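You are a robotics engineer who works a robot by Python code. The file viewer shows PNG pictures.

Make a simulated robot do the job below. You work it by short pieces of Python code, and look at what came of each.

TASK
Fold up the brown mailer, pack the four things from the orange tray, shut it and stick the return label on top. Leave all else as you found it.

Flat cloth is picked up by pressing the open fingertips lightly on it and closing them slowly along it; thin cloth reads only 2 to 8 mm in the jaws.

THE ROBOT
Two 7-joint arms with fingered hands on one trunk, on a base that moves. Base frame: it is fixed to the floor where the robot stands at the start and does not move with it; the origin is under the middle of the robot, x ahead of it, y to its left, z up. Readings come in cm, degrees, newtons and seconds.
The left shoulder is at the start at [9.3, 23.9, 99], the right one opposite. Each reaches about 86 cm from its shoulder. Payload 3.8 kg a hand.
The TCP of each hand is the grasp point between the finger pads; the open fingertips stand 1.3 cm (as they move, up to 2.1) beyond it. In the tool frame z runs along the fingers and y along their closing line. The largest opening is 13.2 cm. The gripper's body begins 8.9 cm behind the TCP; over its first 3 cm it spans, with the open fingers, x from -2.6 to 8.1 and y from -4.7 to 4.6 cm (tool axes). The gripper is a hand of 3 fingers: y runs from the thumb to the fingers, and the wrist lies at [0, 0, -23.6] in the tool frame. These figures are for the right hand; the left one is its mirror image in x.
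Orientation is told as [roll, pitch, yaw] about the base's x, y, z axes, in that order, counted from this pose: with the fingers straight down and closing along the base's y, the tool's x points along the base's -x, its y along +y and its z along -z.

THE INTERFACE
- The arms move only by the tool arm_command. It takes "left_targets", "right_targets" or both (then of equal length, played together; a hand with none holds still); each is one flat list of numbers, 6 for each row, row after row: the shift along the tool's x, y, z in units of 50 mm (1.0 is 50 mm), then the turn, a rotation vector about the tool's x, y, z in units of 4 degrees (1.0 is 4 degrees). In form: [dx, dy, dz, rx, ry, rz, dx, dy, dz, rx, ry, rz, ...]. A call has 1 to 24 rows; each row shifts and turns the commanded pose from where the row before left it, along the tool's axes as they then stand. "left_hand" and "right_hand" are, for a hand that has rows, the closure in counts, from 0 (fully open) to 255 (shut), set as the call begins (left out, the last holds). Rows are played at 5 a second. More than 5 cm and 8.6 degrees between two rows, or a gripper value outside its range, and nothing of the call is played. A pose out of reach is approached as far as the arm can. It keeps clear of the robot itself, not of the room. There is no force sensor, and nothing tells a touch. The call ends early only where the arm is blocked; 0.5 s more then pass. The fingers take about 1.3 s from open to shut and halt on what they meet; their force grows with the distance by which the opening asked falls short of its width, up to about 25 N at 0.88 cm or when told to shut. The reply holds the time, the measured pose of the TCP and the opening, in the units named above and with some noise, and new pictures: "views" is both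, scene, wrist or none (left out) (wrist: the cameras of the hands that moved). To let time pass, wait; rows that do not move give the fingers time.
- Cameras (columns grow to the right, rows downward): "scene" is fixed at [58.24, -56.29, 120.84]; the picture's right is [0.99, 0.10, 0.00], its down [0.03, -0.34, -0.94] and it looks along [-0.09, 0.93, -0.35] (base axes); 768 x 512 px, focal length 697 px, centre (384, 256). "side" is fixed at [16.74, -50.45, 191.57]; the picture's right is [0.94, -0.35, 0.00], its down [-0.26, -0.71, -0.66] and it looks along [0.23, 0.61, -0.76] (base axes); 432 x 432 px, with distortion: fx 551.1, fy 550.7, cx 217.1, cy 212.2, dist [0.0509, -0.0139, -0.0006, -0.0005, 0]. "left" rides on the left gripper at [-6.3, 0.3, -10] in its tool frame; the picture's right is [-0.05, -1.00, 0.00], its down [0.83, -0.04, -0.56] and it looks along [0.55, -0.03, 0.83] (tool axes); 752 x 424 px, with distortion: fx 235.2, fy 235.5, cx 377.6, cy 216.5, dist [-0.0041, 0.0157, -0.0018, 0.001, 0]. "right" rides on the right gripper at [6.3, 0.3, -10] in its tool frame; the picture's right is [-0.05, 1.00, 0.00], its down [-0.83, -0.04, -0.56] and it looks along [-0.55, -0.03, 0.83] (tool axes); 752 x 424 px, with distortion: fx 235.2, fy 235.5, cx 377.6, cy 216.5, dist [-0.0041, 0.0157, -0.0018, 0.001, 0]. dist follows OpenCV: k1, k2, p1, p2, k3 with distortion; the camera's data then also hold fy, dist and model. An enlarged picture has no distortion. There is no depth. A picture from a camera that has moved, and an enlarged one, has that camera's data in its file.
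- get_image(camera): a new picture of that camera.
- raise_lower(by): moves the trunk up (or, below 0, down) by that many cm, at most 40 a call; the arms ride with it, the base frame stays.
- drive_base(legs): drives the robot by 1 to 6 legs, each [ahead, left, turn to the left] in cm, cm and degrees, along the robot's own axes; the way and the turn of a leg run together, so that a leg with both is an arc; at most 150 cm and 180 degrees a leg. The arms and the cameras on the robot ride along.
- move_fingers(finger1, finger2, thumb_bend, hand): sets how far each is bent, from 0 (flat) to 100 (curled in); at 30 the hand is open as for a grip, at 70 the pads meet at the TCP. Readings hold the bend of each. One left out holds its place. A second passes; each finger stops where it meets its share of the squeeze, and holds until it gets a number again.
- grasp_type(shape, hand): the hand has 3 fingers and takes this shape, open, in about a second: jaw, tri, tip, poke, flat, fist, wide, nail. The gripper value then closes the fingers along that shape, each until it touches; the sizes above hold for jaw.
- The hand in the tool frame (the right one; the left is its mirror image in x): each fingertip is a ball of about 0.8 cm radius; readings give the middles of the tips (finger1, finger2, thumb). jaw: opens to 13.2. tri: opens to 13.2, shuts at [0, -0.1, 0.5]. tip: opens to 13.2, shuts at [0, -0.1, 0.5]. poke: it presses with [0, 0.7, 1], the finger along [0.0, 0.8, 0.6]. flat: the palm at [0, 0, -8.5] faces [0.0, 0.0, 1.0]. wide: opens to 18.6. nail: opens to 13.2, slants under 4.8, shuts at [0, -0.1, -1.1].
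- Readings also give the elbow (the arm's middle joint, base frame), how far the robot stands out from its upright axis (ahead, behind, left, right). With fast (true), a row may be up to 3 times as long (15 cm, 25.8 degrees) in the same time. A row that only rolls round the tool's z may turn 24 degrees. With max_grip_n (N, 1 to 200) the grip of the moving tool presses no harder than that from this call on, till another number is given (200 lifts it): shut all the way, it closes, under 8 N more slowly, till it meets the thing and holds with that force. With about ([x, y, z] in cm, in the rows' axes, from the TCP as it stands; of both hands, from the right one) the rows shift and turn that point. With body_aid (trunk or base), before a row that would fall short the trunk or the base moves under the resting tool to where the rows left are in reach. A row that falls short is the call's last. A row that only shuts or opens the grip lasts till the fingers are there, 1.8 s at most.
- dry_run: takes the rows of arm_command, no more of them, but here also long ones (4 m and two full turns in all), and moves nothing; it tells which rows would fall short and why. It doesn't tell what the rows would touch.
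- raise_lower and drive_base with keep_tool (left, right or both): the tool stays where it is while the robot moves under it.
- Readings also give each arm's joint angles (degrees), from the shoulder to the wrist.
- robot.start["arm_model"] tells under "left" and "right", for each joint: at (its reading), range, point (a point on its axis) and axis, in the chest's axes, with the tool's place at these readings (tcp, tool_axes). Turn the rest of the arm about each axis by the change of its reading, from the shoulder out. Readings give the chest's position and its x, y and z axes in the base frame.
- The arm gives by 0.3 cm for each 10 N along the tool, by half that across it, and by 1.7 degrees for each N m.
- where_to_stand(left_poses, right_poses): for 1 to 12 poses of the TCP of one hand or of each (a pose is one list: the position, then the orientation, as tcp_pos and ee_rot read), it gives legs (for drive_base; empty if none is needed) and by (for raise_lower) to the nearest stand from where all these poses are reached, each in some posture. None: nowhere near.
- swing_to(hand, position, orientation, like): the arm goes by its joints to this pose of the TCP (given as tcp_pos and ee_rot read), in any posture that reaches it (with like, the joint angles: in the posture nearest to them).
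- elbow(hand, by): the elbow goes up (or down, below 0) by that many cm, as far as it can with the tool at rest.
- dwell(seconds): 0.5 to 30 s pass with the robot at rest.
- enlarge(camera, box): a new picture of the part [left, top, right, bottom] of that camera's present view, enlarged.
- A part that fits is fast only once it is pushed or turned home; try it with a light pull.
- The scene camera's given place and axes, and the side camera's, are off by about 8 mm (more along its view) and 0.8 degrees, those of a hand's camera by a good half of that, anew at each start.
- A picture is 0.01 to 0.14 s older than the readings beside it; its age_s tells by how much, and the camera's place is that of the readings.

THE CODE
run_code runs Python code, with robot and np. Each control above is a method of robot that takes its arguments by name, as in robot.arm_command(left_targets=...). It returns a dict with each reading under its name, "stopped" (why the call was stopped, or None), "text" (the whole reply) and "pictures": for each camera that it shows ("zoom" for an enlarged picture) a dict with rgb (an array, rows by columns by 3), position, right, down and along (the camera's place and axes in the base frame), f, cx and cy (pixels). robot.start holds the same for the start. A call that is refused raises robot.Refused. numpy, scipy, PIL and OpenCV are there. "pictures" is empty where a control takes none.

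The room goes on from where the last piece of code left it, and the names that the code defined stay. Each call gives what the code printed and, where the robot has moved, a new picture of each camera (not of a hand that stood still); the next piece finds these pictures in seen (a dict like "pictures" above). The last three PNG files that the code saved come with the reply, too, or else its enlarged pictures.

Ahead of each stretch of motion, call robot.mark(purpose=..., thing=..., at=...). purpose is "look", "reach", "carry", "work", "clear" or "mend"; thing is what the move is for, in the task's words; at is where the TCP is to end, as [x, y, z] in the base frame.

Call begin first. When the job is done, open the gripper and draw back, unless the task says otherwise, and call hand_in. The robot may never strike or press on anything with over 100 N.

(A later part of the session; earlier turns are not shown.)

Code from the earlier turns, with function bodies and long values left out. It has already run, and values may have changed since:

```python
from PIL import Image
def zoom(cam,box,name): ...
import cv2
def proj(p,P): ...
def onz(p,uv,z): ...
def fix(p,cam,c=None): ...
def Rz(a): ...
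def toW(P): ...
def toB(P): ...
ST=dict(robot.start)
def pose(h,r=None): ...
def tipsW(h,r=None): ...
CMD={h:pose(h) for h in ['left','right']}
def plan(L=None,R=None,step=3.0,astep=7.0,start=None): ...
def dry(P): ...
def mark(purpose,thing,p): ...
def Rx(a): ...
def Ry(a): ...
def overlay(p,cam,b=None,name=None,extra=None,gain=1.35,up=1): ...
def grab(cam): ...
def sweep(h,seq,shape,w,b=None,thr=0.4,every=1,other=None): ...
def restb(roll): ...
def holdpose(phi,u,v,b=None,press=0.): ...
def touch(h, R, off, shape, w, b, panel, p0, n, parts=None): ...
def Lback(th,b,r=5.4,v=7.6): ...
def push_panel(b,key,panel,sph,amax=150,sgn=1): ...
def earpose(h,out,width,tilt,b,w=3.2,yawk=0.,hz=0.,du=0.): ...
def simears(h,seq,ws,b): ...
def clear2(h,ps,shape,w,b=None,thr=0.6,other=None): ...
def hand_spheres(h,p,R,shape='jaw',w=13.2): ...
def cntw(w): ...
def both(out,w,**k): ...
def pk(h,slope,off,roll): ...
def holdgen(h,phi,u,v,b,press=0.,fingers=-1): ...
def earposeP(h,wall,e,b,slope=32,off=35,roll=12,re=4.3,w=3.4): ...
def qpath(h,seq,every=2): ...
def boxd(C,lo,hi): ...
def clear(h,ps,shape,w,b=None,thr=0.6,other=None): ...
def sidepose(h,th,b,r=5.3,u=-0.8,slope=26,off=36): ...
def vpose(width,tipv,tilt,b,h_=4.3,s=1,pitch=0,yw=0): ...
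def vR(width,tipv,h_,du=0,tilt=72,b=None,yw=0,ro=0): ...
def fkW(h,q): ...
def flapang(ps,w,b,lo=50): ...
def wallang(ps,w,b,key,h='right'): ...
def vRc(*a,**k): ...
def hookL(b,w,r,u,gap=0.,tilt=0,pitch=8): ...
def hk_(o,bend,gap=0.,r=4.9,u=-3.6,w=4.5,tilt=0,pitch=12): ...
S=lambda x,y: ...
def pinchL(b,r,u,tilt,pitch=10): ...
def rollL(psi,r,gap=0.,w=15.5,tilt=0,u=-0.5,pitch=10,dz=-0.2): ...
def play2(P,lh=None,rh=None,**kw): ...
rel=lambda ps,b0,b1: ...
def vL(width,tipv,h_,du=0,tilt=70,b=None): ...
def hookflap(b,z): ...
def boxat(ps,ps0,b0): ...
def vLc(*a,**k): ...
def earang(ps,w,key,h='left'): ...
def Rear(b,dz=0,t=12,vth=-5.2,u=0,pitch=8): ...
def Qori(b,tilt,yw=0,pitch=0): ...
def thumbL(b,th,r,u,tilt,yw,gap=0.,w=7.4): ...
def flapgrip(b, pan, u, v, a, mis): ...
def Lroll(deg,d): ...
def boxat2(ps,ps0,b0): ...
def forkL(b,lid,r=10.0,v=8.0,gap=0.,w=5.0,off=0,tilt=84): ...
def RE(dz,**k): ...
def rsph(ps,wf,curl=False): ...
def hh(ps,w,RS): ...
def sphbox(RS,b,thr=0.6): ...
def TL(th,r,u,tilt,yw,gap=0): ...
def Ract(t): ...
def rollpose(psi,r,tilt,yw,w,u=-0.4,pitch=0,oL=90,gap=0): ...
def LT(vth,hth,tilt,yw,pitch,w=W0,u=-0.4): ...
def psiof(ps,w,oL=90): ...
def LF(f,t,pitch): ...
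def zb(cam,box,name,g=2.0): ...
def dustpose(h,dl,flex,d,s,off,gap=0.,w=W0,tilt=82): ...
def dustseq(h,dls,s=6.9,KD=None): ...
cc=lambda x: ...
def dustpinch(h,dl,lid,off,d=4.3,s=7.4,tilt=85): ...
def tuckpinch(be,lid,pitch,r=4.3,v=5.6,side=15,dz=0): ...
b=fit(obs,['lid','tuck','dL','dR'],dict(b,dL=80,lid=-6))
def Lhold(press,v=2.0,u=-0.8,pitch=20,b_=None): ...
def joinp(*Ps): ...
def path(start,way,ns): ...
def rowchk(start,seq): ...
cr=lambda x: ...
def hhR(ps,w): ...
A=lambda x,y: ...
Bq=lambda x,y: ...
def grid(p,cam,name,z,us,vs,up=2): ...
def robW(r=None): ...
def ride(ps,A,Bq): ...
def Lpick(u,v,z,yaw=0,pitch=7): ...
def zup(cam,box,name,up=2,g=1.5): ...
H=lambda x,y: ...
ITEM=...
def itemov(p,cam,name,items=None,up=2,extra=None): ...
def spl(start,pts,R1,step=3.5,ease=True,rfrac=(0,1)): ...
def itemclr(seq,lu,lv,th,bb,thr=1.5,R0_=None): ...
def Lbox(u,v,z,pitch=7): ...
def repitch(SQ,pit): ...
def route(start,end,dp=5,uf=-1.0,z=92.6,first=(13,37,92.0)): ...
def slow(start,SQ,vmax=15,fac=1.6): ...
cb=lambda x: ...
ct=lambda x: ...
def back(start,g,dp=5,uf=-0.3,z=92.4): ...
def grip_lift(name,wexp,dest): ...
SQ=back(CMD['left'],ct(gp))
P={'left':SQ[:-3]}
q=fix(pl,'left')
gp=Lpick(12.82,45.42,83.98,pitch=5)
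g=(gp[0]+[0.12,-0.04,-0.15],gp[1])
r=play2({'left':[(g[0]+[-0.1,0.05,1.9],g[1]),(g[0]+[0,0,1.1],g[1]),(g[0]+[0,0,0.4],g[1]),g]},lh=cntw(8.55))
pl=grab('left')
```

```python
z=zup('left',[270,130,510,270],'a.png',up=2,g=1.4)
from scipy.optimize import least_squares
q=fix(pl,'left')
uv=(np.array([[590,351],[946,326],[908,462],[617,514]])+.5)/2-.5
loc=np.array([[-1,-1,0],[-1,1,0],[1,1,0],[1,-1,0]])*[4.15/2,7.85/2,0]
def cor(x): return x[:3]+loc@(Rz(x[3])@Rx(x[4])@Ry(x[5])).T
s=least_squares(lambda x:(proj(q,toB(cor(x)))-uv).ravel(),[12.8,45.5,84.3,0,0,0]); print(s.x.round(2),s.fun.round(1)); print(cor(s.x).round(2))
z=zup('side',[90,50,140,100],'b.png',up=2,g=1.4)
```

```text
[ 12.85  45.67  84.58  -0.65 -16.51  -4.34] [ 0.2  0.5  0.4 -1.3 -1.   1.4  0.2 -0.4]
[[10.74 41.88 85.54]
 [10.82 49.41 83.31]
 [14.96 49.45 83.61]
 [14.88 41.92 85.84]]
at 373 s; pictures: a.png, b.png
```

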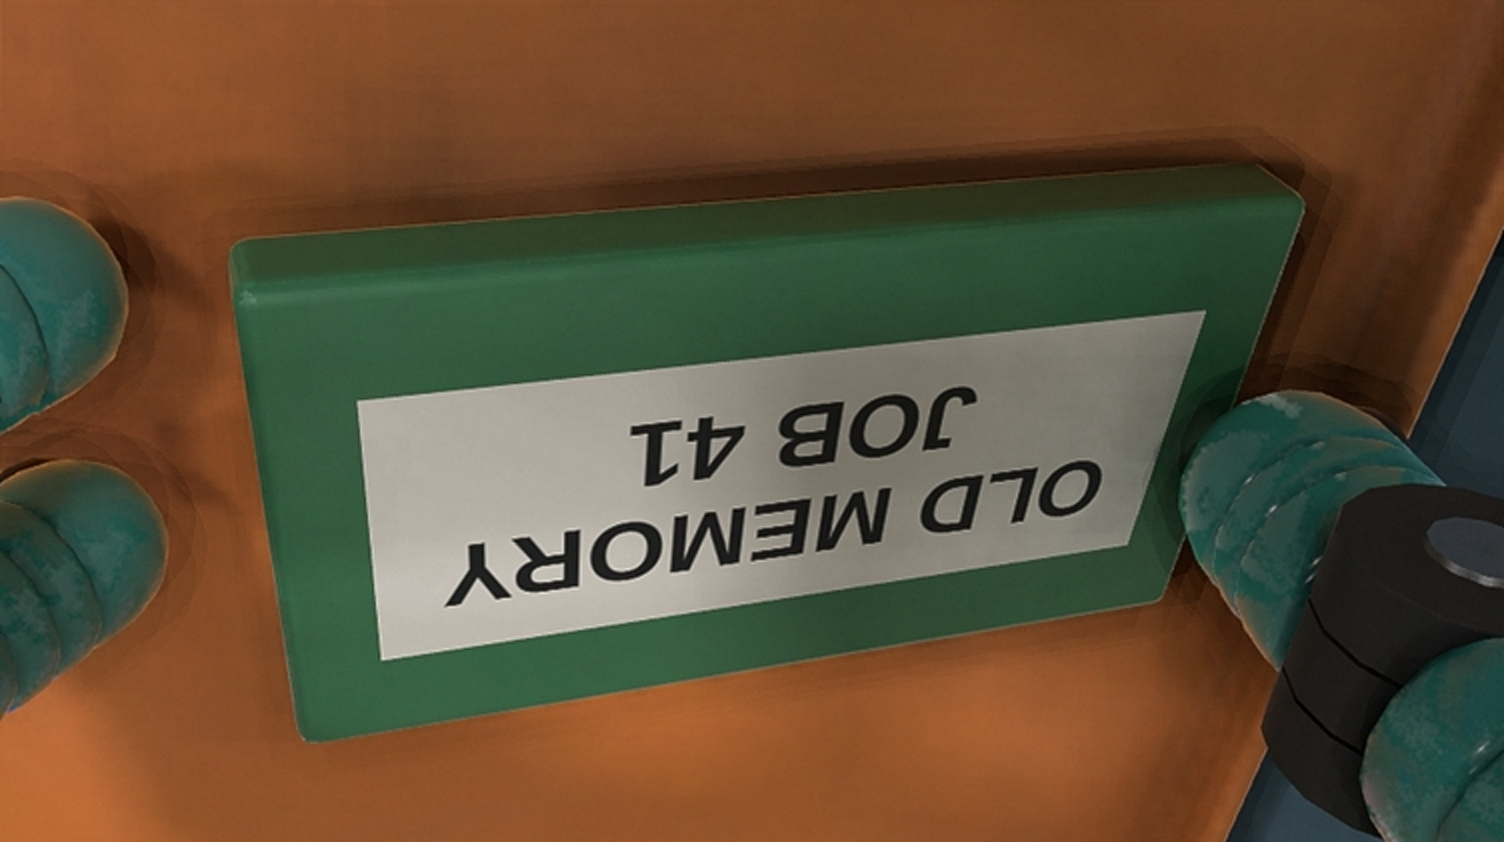

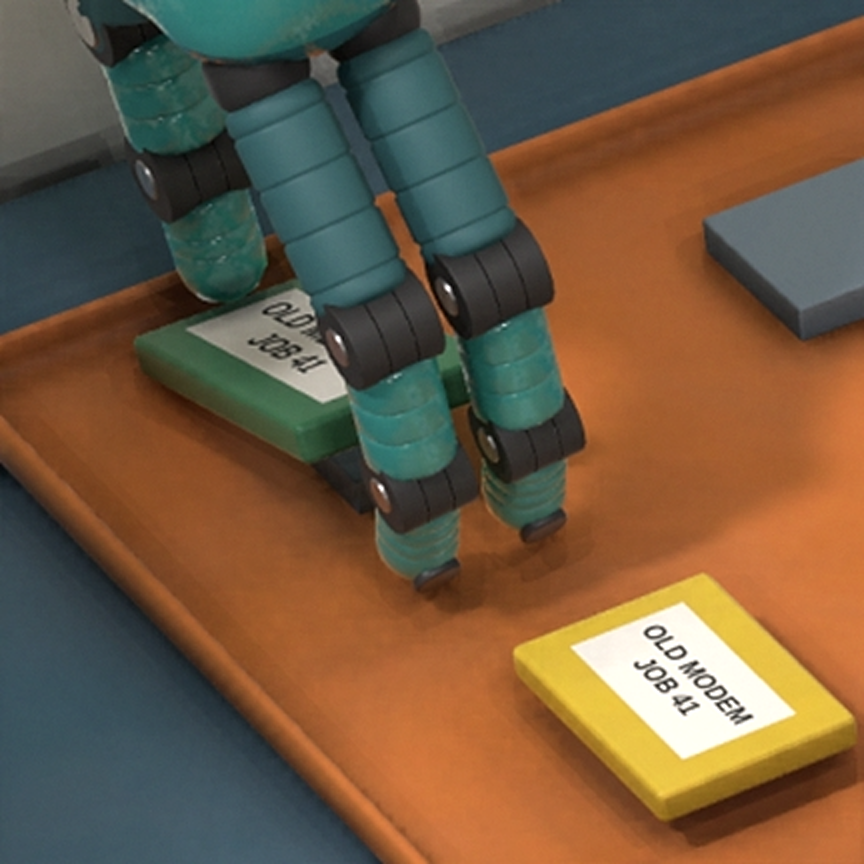

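```python
p,R=CMD['left']
mark('mend','green memory',p+[0,0.2,1.3])
r=play2({'left':[(p+[0,0.03,0.45],R),(p+[0,0.1,0.9],R),(p+[0,0.2,1.3],R)]},lh=cntw(9.0))
T=tipsW('left'); print(T.round(2))
pl=grab('left'); itemov(pl,'left','a.png',items={k:ITEM[k] for k in ('green','yellow')},extra=T)
z=zup('side',[90,50,140,100],'b.png',up=2,g=1.4)
```

```text
left p [12.85 45.52 85.77] z [ 0.09  0.   -1.  ] y [-0. -1. -0.] w 8.82 q [ 74. 109. -84.  88. 109. -58. -82.] elb [-16.  46. 122.]
right p [  0.95 -23.97 100.95] z [ 0.6   0.65 -0.46] y [ 0.73 -0.68  0.  ] w 3.57 q [ 42.  55.  -9. 132.  77. -60.  87.] elb [-34. -55.  96.]
 err left [-0.04 -0.06  0.14] 0.2
[[11.76 40.19 85.14]
 [14.11 40.21 85.3 ]
 [12.84 50.93 85.33]]
at 374 s; pictures: scene, left, side, a.png, b.png
```

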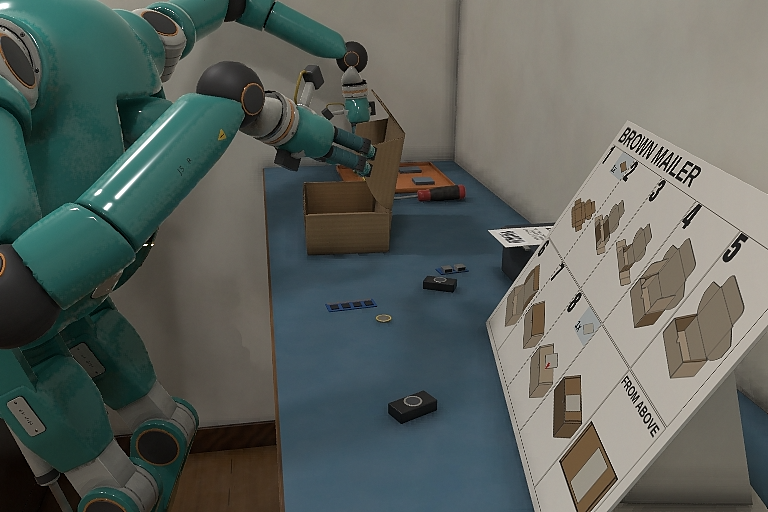

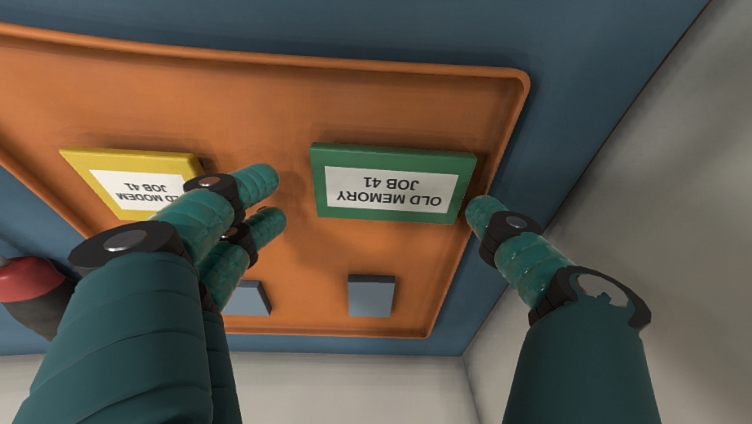

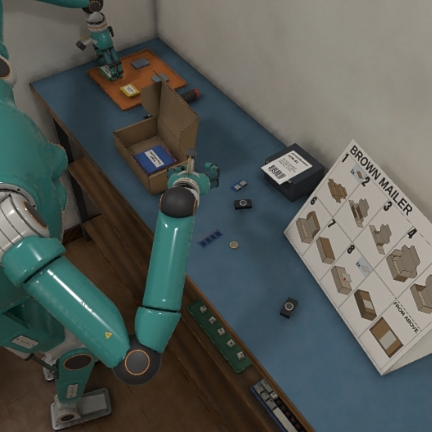

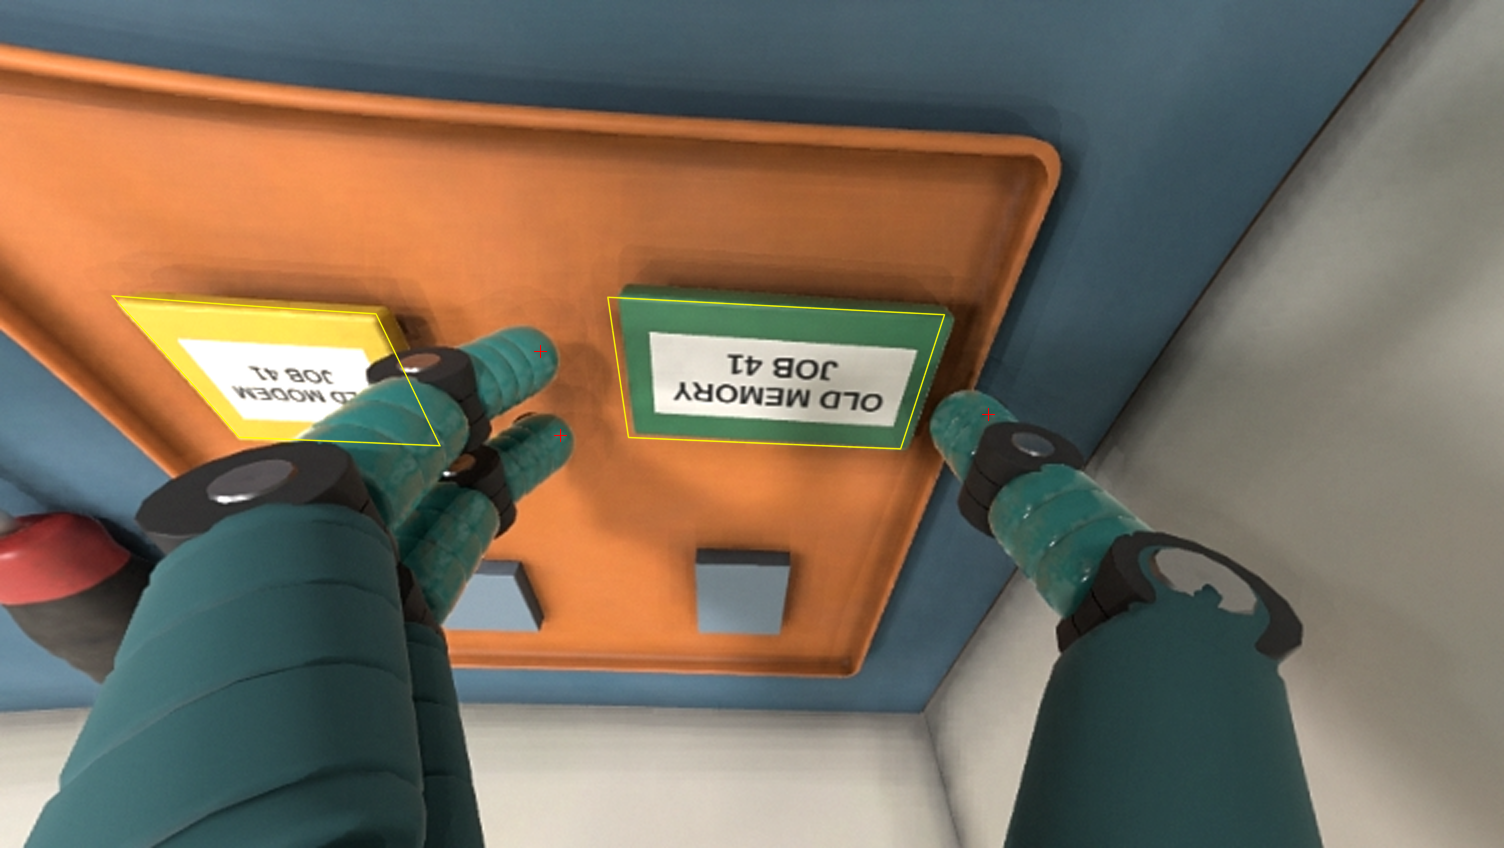

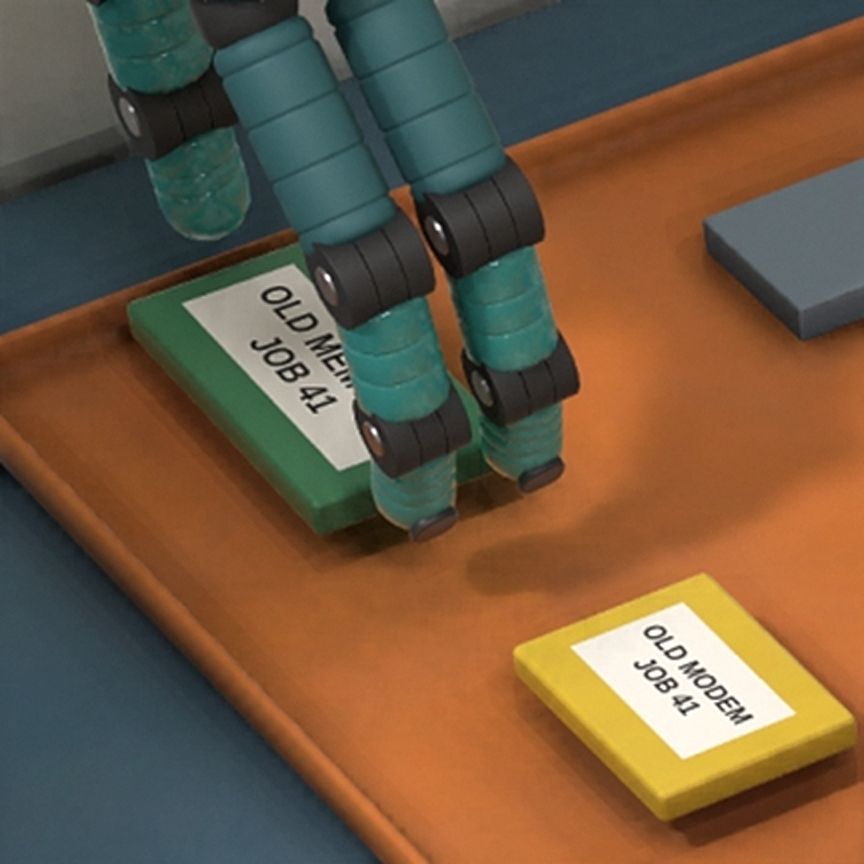

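```python
z=zoom('left',[230,130,520,260],'a.png'); Image.fromarray(cv2.resize(np.clip(np.asarray(z['rgb'])*1.4,0,255).astype(np.uint8),None,fx=2,fy=2,interpolation=cv2.INTER_CUBIC)).save('a.png')
q=fix(pl,'left')
f=lambda uv,zz: toW(onz(q,[(uv[0]+.5)/2-.5,(uv[1]+.5)/2-.5],zz)).round(2)
print('thumb',f((967,425),85.33),'f1',f((523,360),85.14),'f2',f((542,443),85.3))
for nm,uv in dict(fr=(619,297),fl=(953,319),bl=(908,448),br=(637,436)).items(): print(nm,f(uv,84.3))
print('rim',f((1000,280),83.4),f((1010,280),83.4))
```

```text
thumb [13.19 50.52 85.33] f1 [12.02 39.73 85.14] f2 [14.39 39.69 85.3 ]
fr [10.73 41.91 84.3 ]
fl [10.85 49.75 84.3 ]
bl [14.87 49.72 84.3 ]
br [14.84 41.9  84.3 ]
rim [10.19 50.99 83.4 ] [10.18 51.23 83.4 ]
at 374 s; pictures: a.png
```

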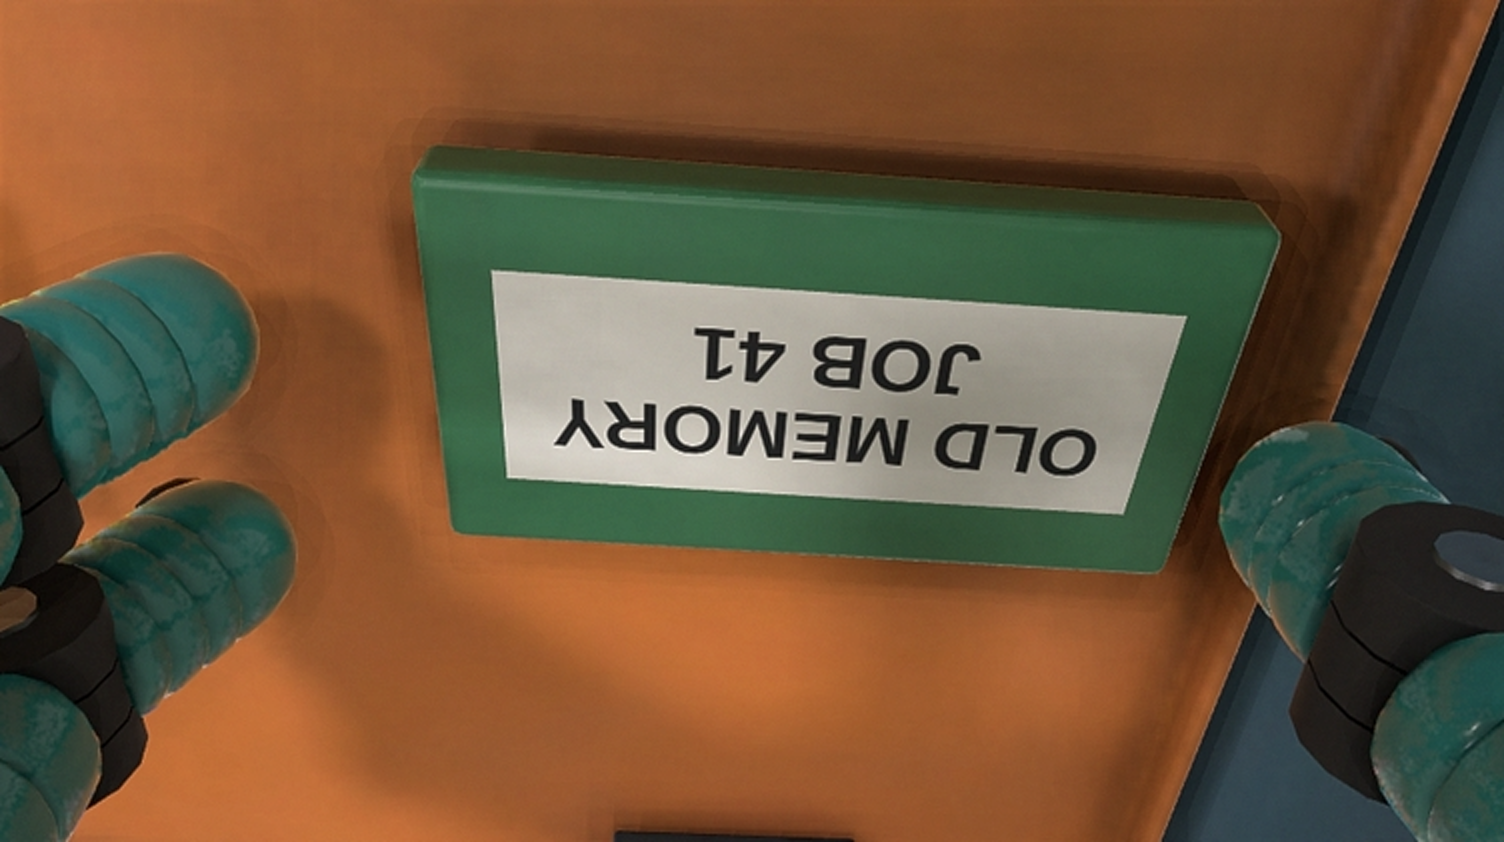

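```python
ITEM['green']=(12.52,46.27,4.1,7.85,83.4,84.3); ITEM['yellow']=(13.42,33.6,4.15,5.55,83.4,84.0)
p,R=CMD['left']; e=p+[-0.3,0.38,-1.2]
mark('reach','green memory',e)
r=play2({'left':[(p+[-0.25,0.38,-0.1],R),(p+[-0.3,0.4,-0.6],R),(e,R)]})
T=tipsW('left'); print(T.round(2))
z=zup('left',[230,130,520,260],'a.png',up=2,g=1.4)
z=zup('side',[90,50,140,100],'b.png',up=2,g=1.4)
```

```text
left p [12.48 45.89 84.62] z [ 0.09  0.   -1.  ] y [ 0. -1. -0.] w 8.82 q [ 73. 108. -85.  88. 110. -56. -83.] elb [-16.  46. 121.]
right p [  0.95 -23.97 100.96] z [ 0.6   0.65 -0.46] y [ 0.73 -0.68  0.  ] w 3.57 q [ 42.  55.  -9. 132.  77. -60.  87.] elb [-34. -55.  96.]
 err left [-0.11 -0.07  0.19] 0.1
[[11.4  40.56 83.99]
 [13.75 40.58 84.15]
 [12.46 51.3  84.18]]
at 375 s; pictures: scene, left, side, a.png, b.png
```

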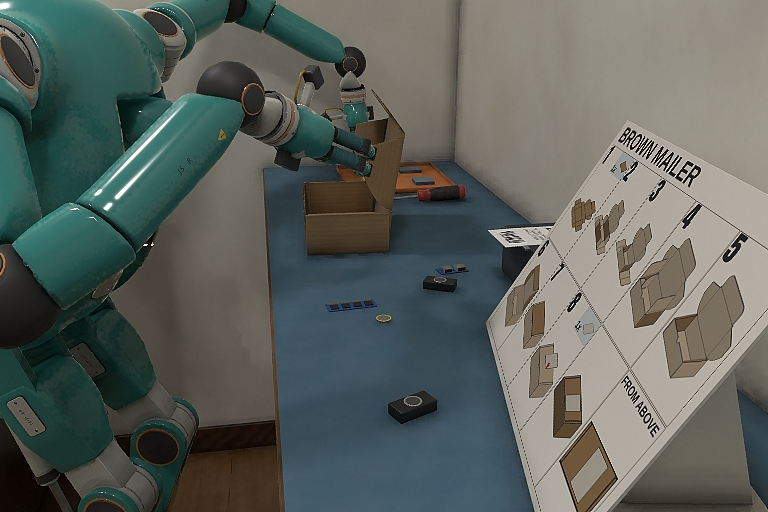

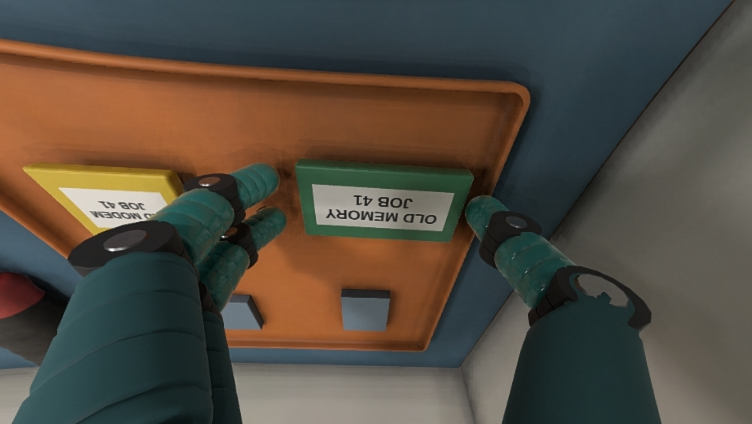

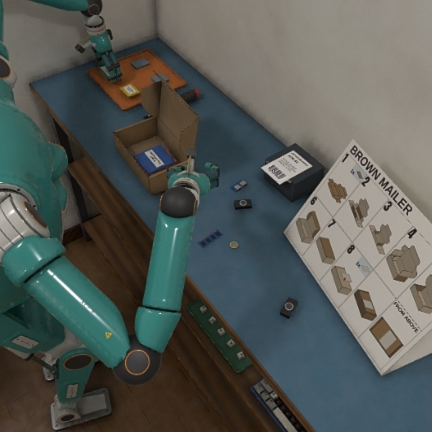

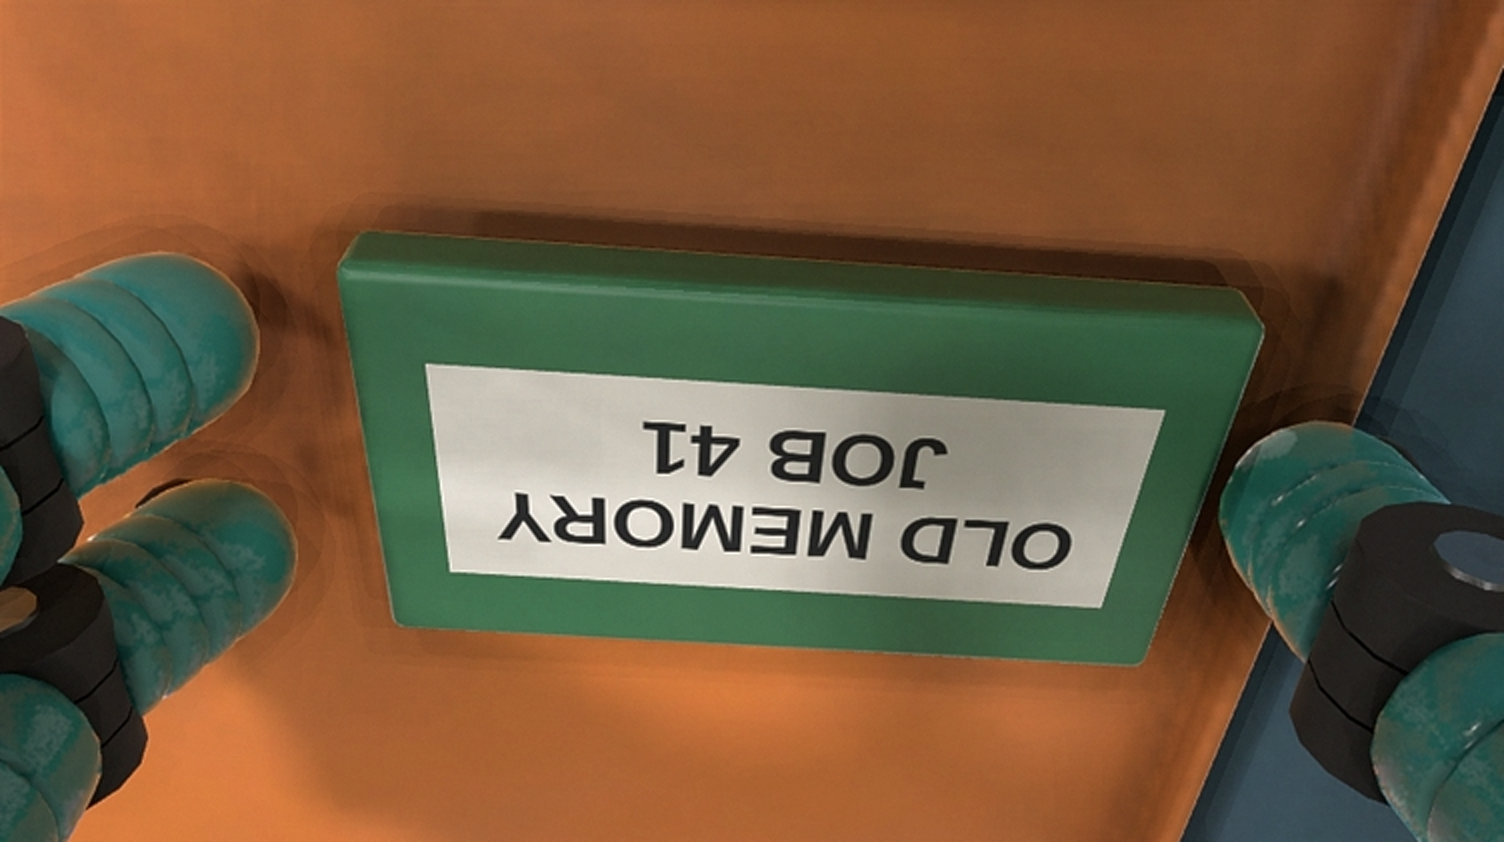

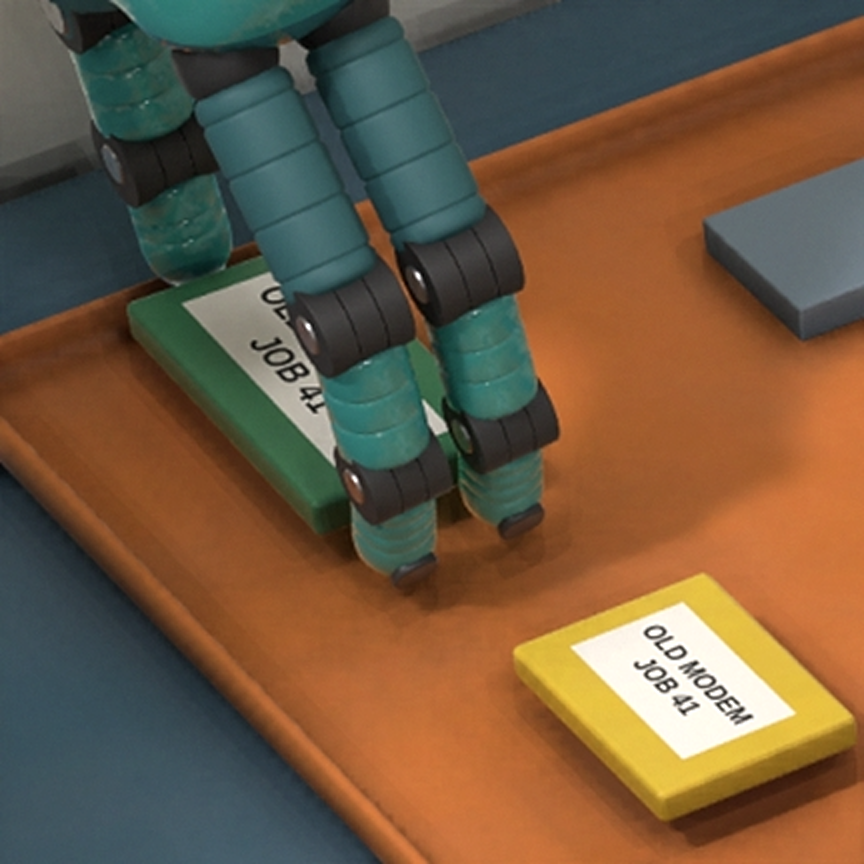

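```python
p,R=CMD['left']; e=p+[0,-0.03,-0.3]
mark('reach','green memory',e)
r=play2({'left':[(e,R),(e,R),(e,R)]},lh=255,max_grip_n=12,quiet=True); print(ST['left_width'],tipsW('left').round(2).tolist())
z=zup('left',[230,130,520,260],'a.png',up=2,g=1.4)
assert abs(ST['left_width']-7.4)<0.7
gp=(pose('left')[0].copy(),R); ZG=tipsW('left')[:,2].mean()
hv=Lbox(-2.15,0.0,91.3,pitch=5)
mark('carry','green memory',hv[0])
r=play2({'left':[(e+[0,0,0.8],R),(e+[-0.2,0,2.0],R)]},quiet=True); print(ST['left_width'],ZG)
z=zup('left',[230,130,520,260],'b.png',up=2,g=1.4)
```

```text
7.84 [[11.39, 40.96, 83.61], [13.82, 41.22, 83.9], [12.61, 50.82, 83.84]]
7.4 83.7837891322094
at 377 s; pictures: scene, left, side, a.png, b.png
```

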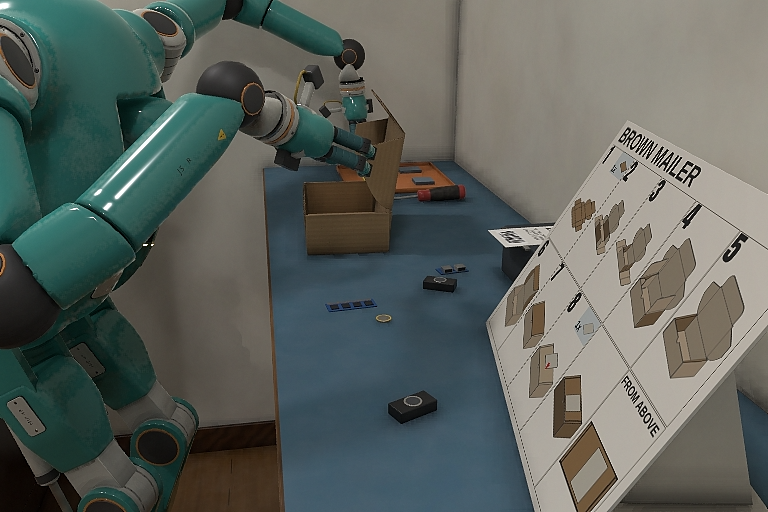

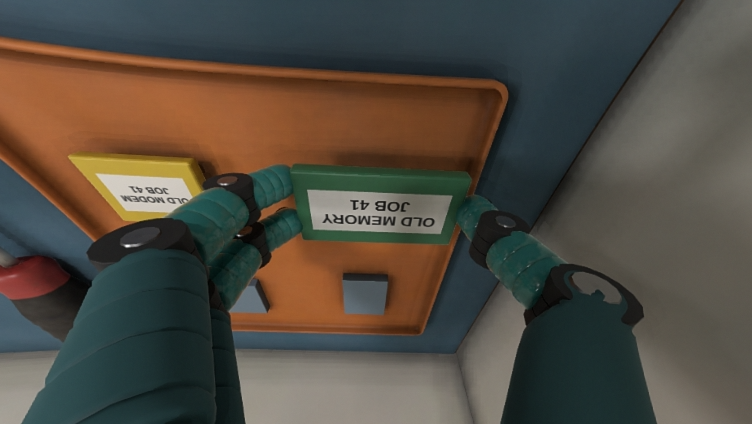

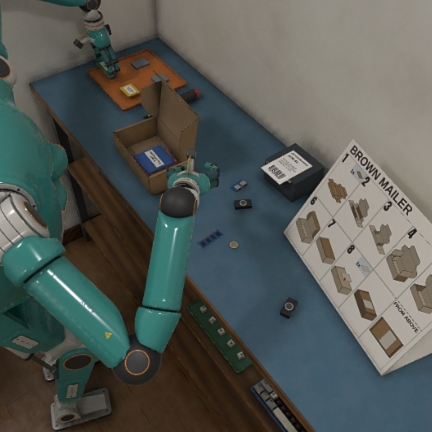

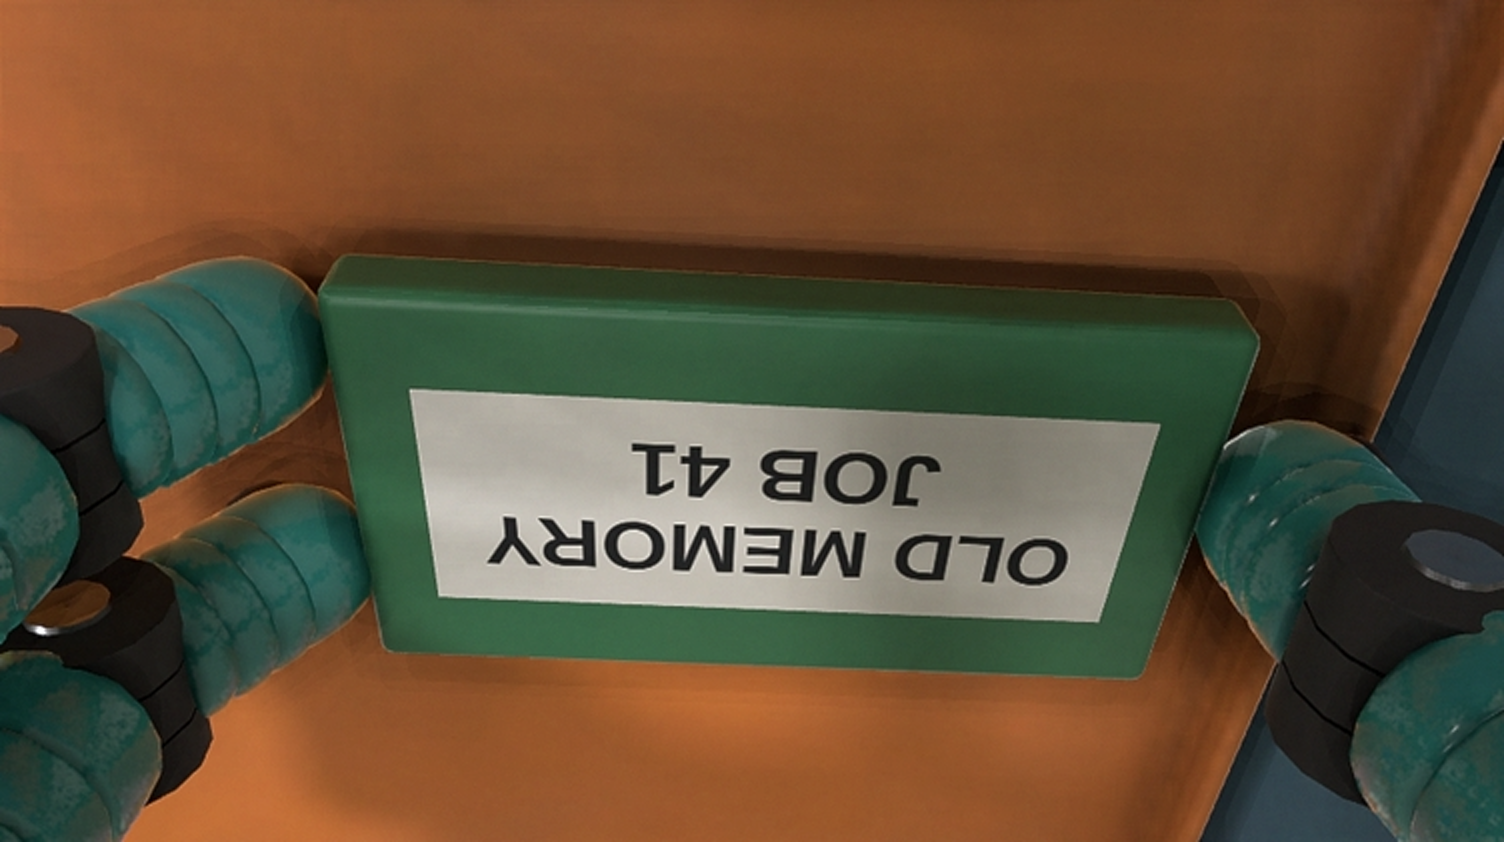

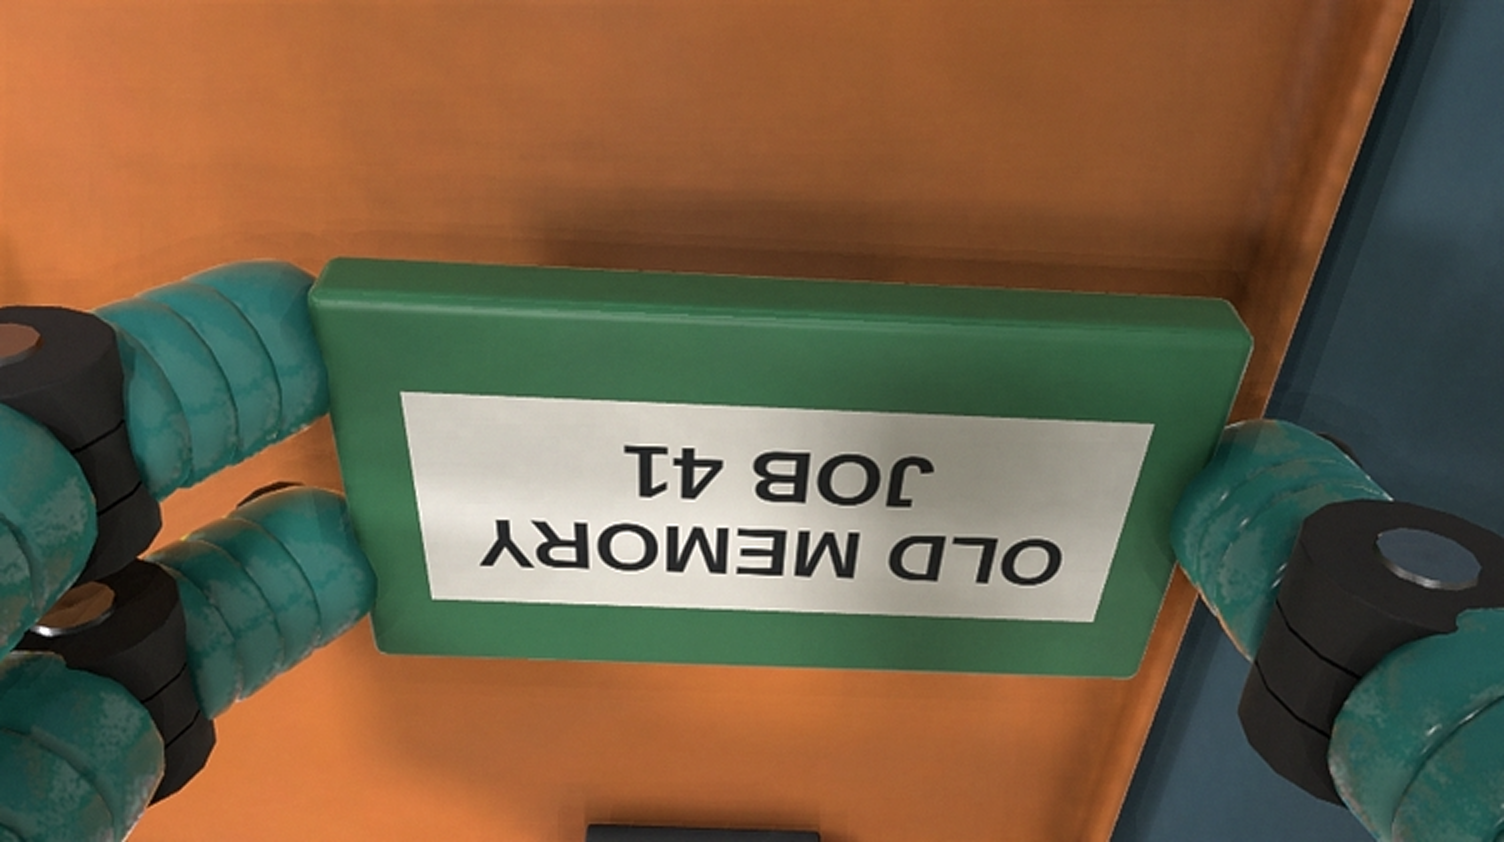

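```python
hv=Lbox(-1.85,0.05,91.3,pitch=5)
st=CMD['left']
SQ=spl(st,[(11.0,44,90.8),(5.5,34,92.2),(1.2,22,92.6),(-0.3,11.5,92.6),(0.4,4.6,92.4),cb(hv)[0]],hv[1],step=3.8)
v=np.array([p[1] for p,R in SQ]); SQ=repitch(SQ,5*np.interp(v,[hv[0][1],7,20,36],[0,1,1,0])); SQ=slow(st,SQ)
for p,R in SQ: print(p.round(1), R[:,2].round(2))
DN=plan([cb(Lbox(-1.85,0.05,86.0,pitch=5)),cb(Lbox(-1.85,0.05,84.6,pitch=5))],None,step=[2.2,0.8],start={'left':SQ[-1]})['left']
sweep('left',SQ+DN,'wide',7.4,b,1.5); itemclr(SQ+DN,4.1,7.85,0.9,b); print(rowchk(st,SQ+DN))
r=dry({'left':SQ+DN})
```

```text
[12.  45.5 88. ] [ 0.09 -0.   -1.  ]
[10.9 43.9 90.9] [ 0.09 -0.   -1.  ]
[ 9.1 40.9 91.6] [ 0.09 -0.   -1.  ]
[ 7.3 37.8 91.9] [ 0.09 -0.   -1.  ]
[ 5.8 34.6 92.2] [ 0.08 -0.   -1.  ]
[ 4.3 31.3 92.3] [ 0.06 -0.   -1.  ]
[ 3.  28.  92.5] [ 0.04 -0.   -1.  ]
[ 1.9 24.6 92.6] [ 0.02 -0.   -1.  ]
[ 1.1 21.1 92.6] [ 0.01 -0.   -1.  ]
[ 0.4 17.6 92.6] [-0. -0. -1.]
[ 0.1 15.4 92.6] [-0. -0. -1.]
[-0.2 13.2 92.6] [-0. -0. -1.]
[-0.2 10.9 92.6] [-0. -0. -1.]
[-0.1  8.7 92.6] [ 0. -0. -1.]
[ 0.2  6.5 92.5] [ 0.01 -0.   -1.  ]
[ 0.5  4.3 92.3] [ 0.04 -0.   -1.  ]
[ 0.9  2.7 92. ] [ 0.07 -0.   -1.  ]
[ 1.3  1.6 91.6] [ 0.09 -0.   -1.  ]
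Traceback (most recent call last):
  File "code79", line 5, in clear
    out=_cl(h,ps,shape,w,b,thr,other); C,r_,N=hand_spheres(h,ps[0],ps[1],shape,w)
  File "code46", line 33, in clear
    C,r_,N=hand_spheres(h,ps[0],ps[1],shape,w); F=frames(b or BOX); out={}
                                                  ~~~~~~^^^^^^^^^^
  File "code50", line 5, in frames
    F=_fr(dict(b,u=0,v=0,z=0,yaw=0,pitch=0)); M=T(Rz(b['yaw'])@Ry(b['pitch'])@Rx(b.get('roll',0)),[b['u'],b['v'],b['z']])
  File "code21", line 10, in frames
    F={}; F['base']=T(Rz(b['yaw'])@Ry(b['pitch']),[b['u'],b['v'],b['z']])
                    ~^^^^^^^^^^^^^^^^^^^^^^^^^^^^^^^^^^^^^^^^^^^^^^^^^^^^
TypeError: 'numpy.ndarray' object is not callable
at 377 s; pictures: none, as the robot has not moved
```

```python
import linecache,types,re
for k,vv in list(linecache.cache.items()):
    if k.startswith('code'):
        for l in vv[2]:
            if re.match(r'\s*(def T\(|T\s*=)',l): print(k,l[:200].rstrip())
G=globals(); used={}
def names(co):
    s=set(co.co_names)
    for c in co.co_consts:
        if isinstance(c,types.CodeType): s|=names(c)
    return s
for k,fn in list(G.items()):
    if isinstance(fn,types.FunctionType) and fn.__code__.co_filename.startswith('code'):
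        for n in names(fn.__code__):
            if n in ('T','f','q','s','z','g','e','v','loc','cor','uv','st','p','R','P','r','nm','zs','pl','pr','ps','G','k','l','vv'): used.setdefault(n,[]).append(k)
print(used)
```

```text
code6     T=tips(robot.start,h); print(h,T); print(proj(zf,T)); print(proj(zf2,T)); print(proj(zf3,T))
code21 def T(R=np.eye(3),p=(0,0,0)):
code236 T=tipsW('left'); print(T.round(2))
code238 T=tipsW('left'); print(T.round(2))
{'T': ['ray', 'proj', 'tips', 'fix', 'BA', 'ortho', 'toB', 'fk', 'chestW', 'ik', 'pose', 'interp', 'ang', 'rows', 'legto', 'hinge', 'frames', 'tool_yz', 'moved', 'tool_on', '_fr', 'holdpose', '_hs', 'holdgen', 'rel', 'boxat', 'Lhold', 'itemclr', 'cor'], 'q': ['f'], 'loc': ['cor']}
at 377 s; pictures: none, as the robot has not moved
```

```python
L_=linecache.cache['code21'][2]; i=[j for j,l in enumerate(L_) if l.startswith('def T(')][0]; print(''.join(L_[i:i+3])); exec(''.join(L_[i:i+2]))
print(T())
sweep('left',SQ+DN,'wide',7.4,b,1.5); itemclr(SQ+DN,4.1,7.85,0.9,b); print(rowchk(st,SQ+DN))
r=dry({'left':SQ+DN})
```

```text
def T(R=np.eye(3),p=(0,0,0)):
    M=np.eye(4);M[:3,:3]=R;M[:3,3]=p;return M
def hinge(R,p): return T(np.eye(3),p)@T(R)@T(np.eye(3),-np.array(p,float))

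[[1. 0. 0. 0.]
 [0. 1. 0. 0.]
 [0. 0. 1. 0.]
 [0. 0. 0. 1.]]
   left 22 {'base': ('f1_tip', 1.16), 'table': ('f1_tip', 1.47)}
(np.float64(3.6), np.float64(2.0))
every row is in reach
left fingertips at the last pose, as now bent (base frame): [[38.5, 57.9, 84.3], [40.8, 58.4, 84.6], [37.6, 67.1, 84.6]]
at 377 s; pictures: scene, side
```

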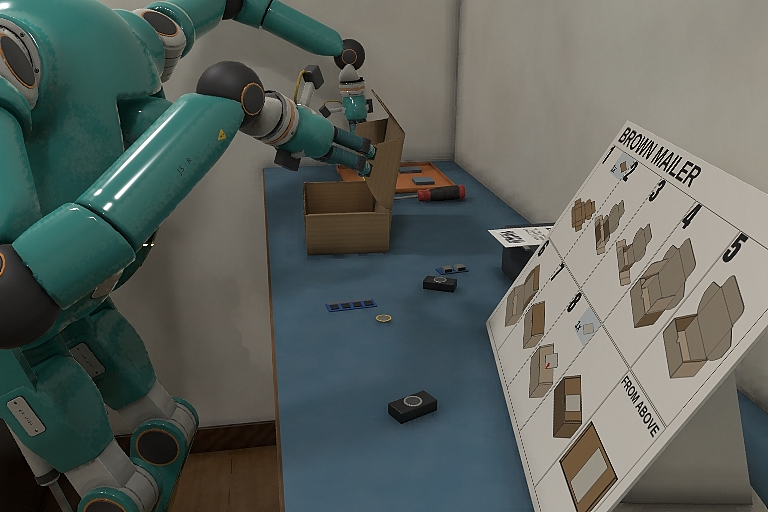

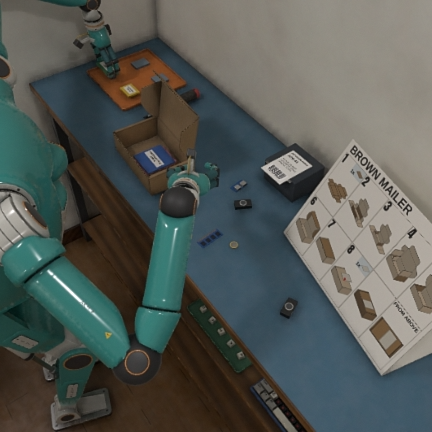

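```python
DN[-1]=cb(Lbox(-1.85,0.05,84.62,pitch=5))
mark('carry','green memory',DN[-1][0])
r=play2({'left':SQ+DN}); print(tipsW('left').round(2))
pl=grab('left'); overlay(pl,'left',b,'c.png',up=2)
z=zup('right',[200,90,380,230],'a.png',up=2,g=1.5)
```

```text
left p [ 1.25  1.49 85.13] z [ 0.09 -0.   -1.  ] y [-0.04 -1.    0.  ] w 7.39 q [ 91.  65. -78. 128.  78. -81.   7.] elb [  1.  31. 114.]
right p [  0.94 -23.98 100.97] z [ 0.6   0.65 -0.46] y [ 0.73 -0.68  0.  ] w 3.57 q [ 42.  55.  -9. 132.  77. -60.  87.] elb [-34. -55.  97.]
 err left [-0.03 -0.12  0.16] 0.3
[[-0.09 -2.84 84.47]
 [ 2.31 -3.03 84.78]
 [ 1.5   6.33 84.78]]
at 382 s; pictures: scene, left, side, c.png, a.png
```

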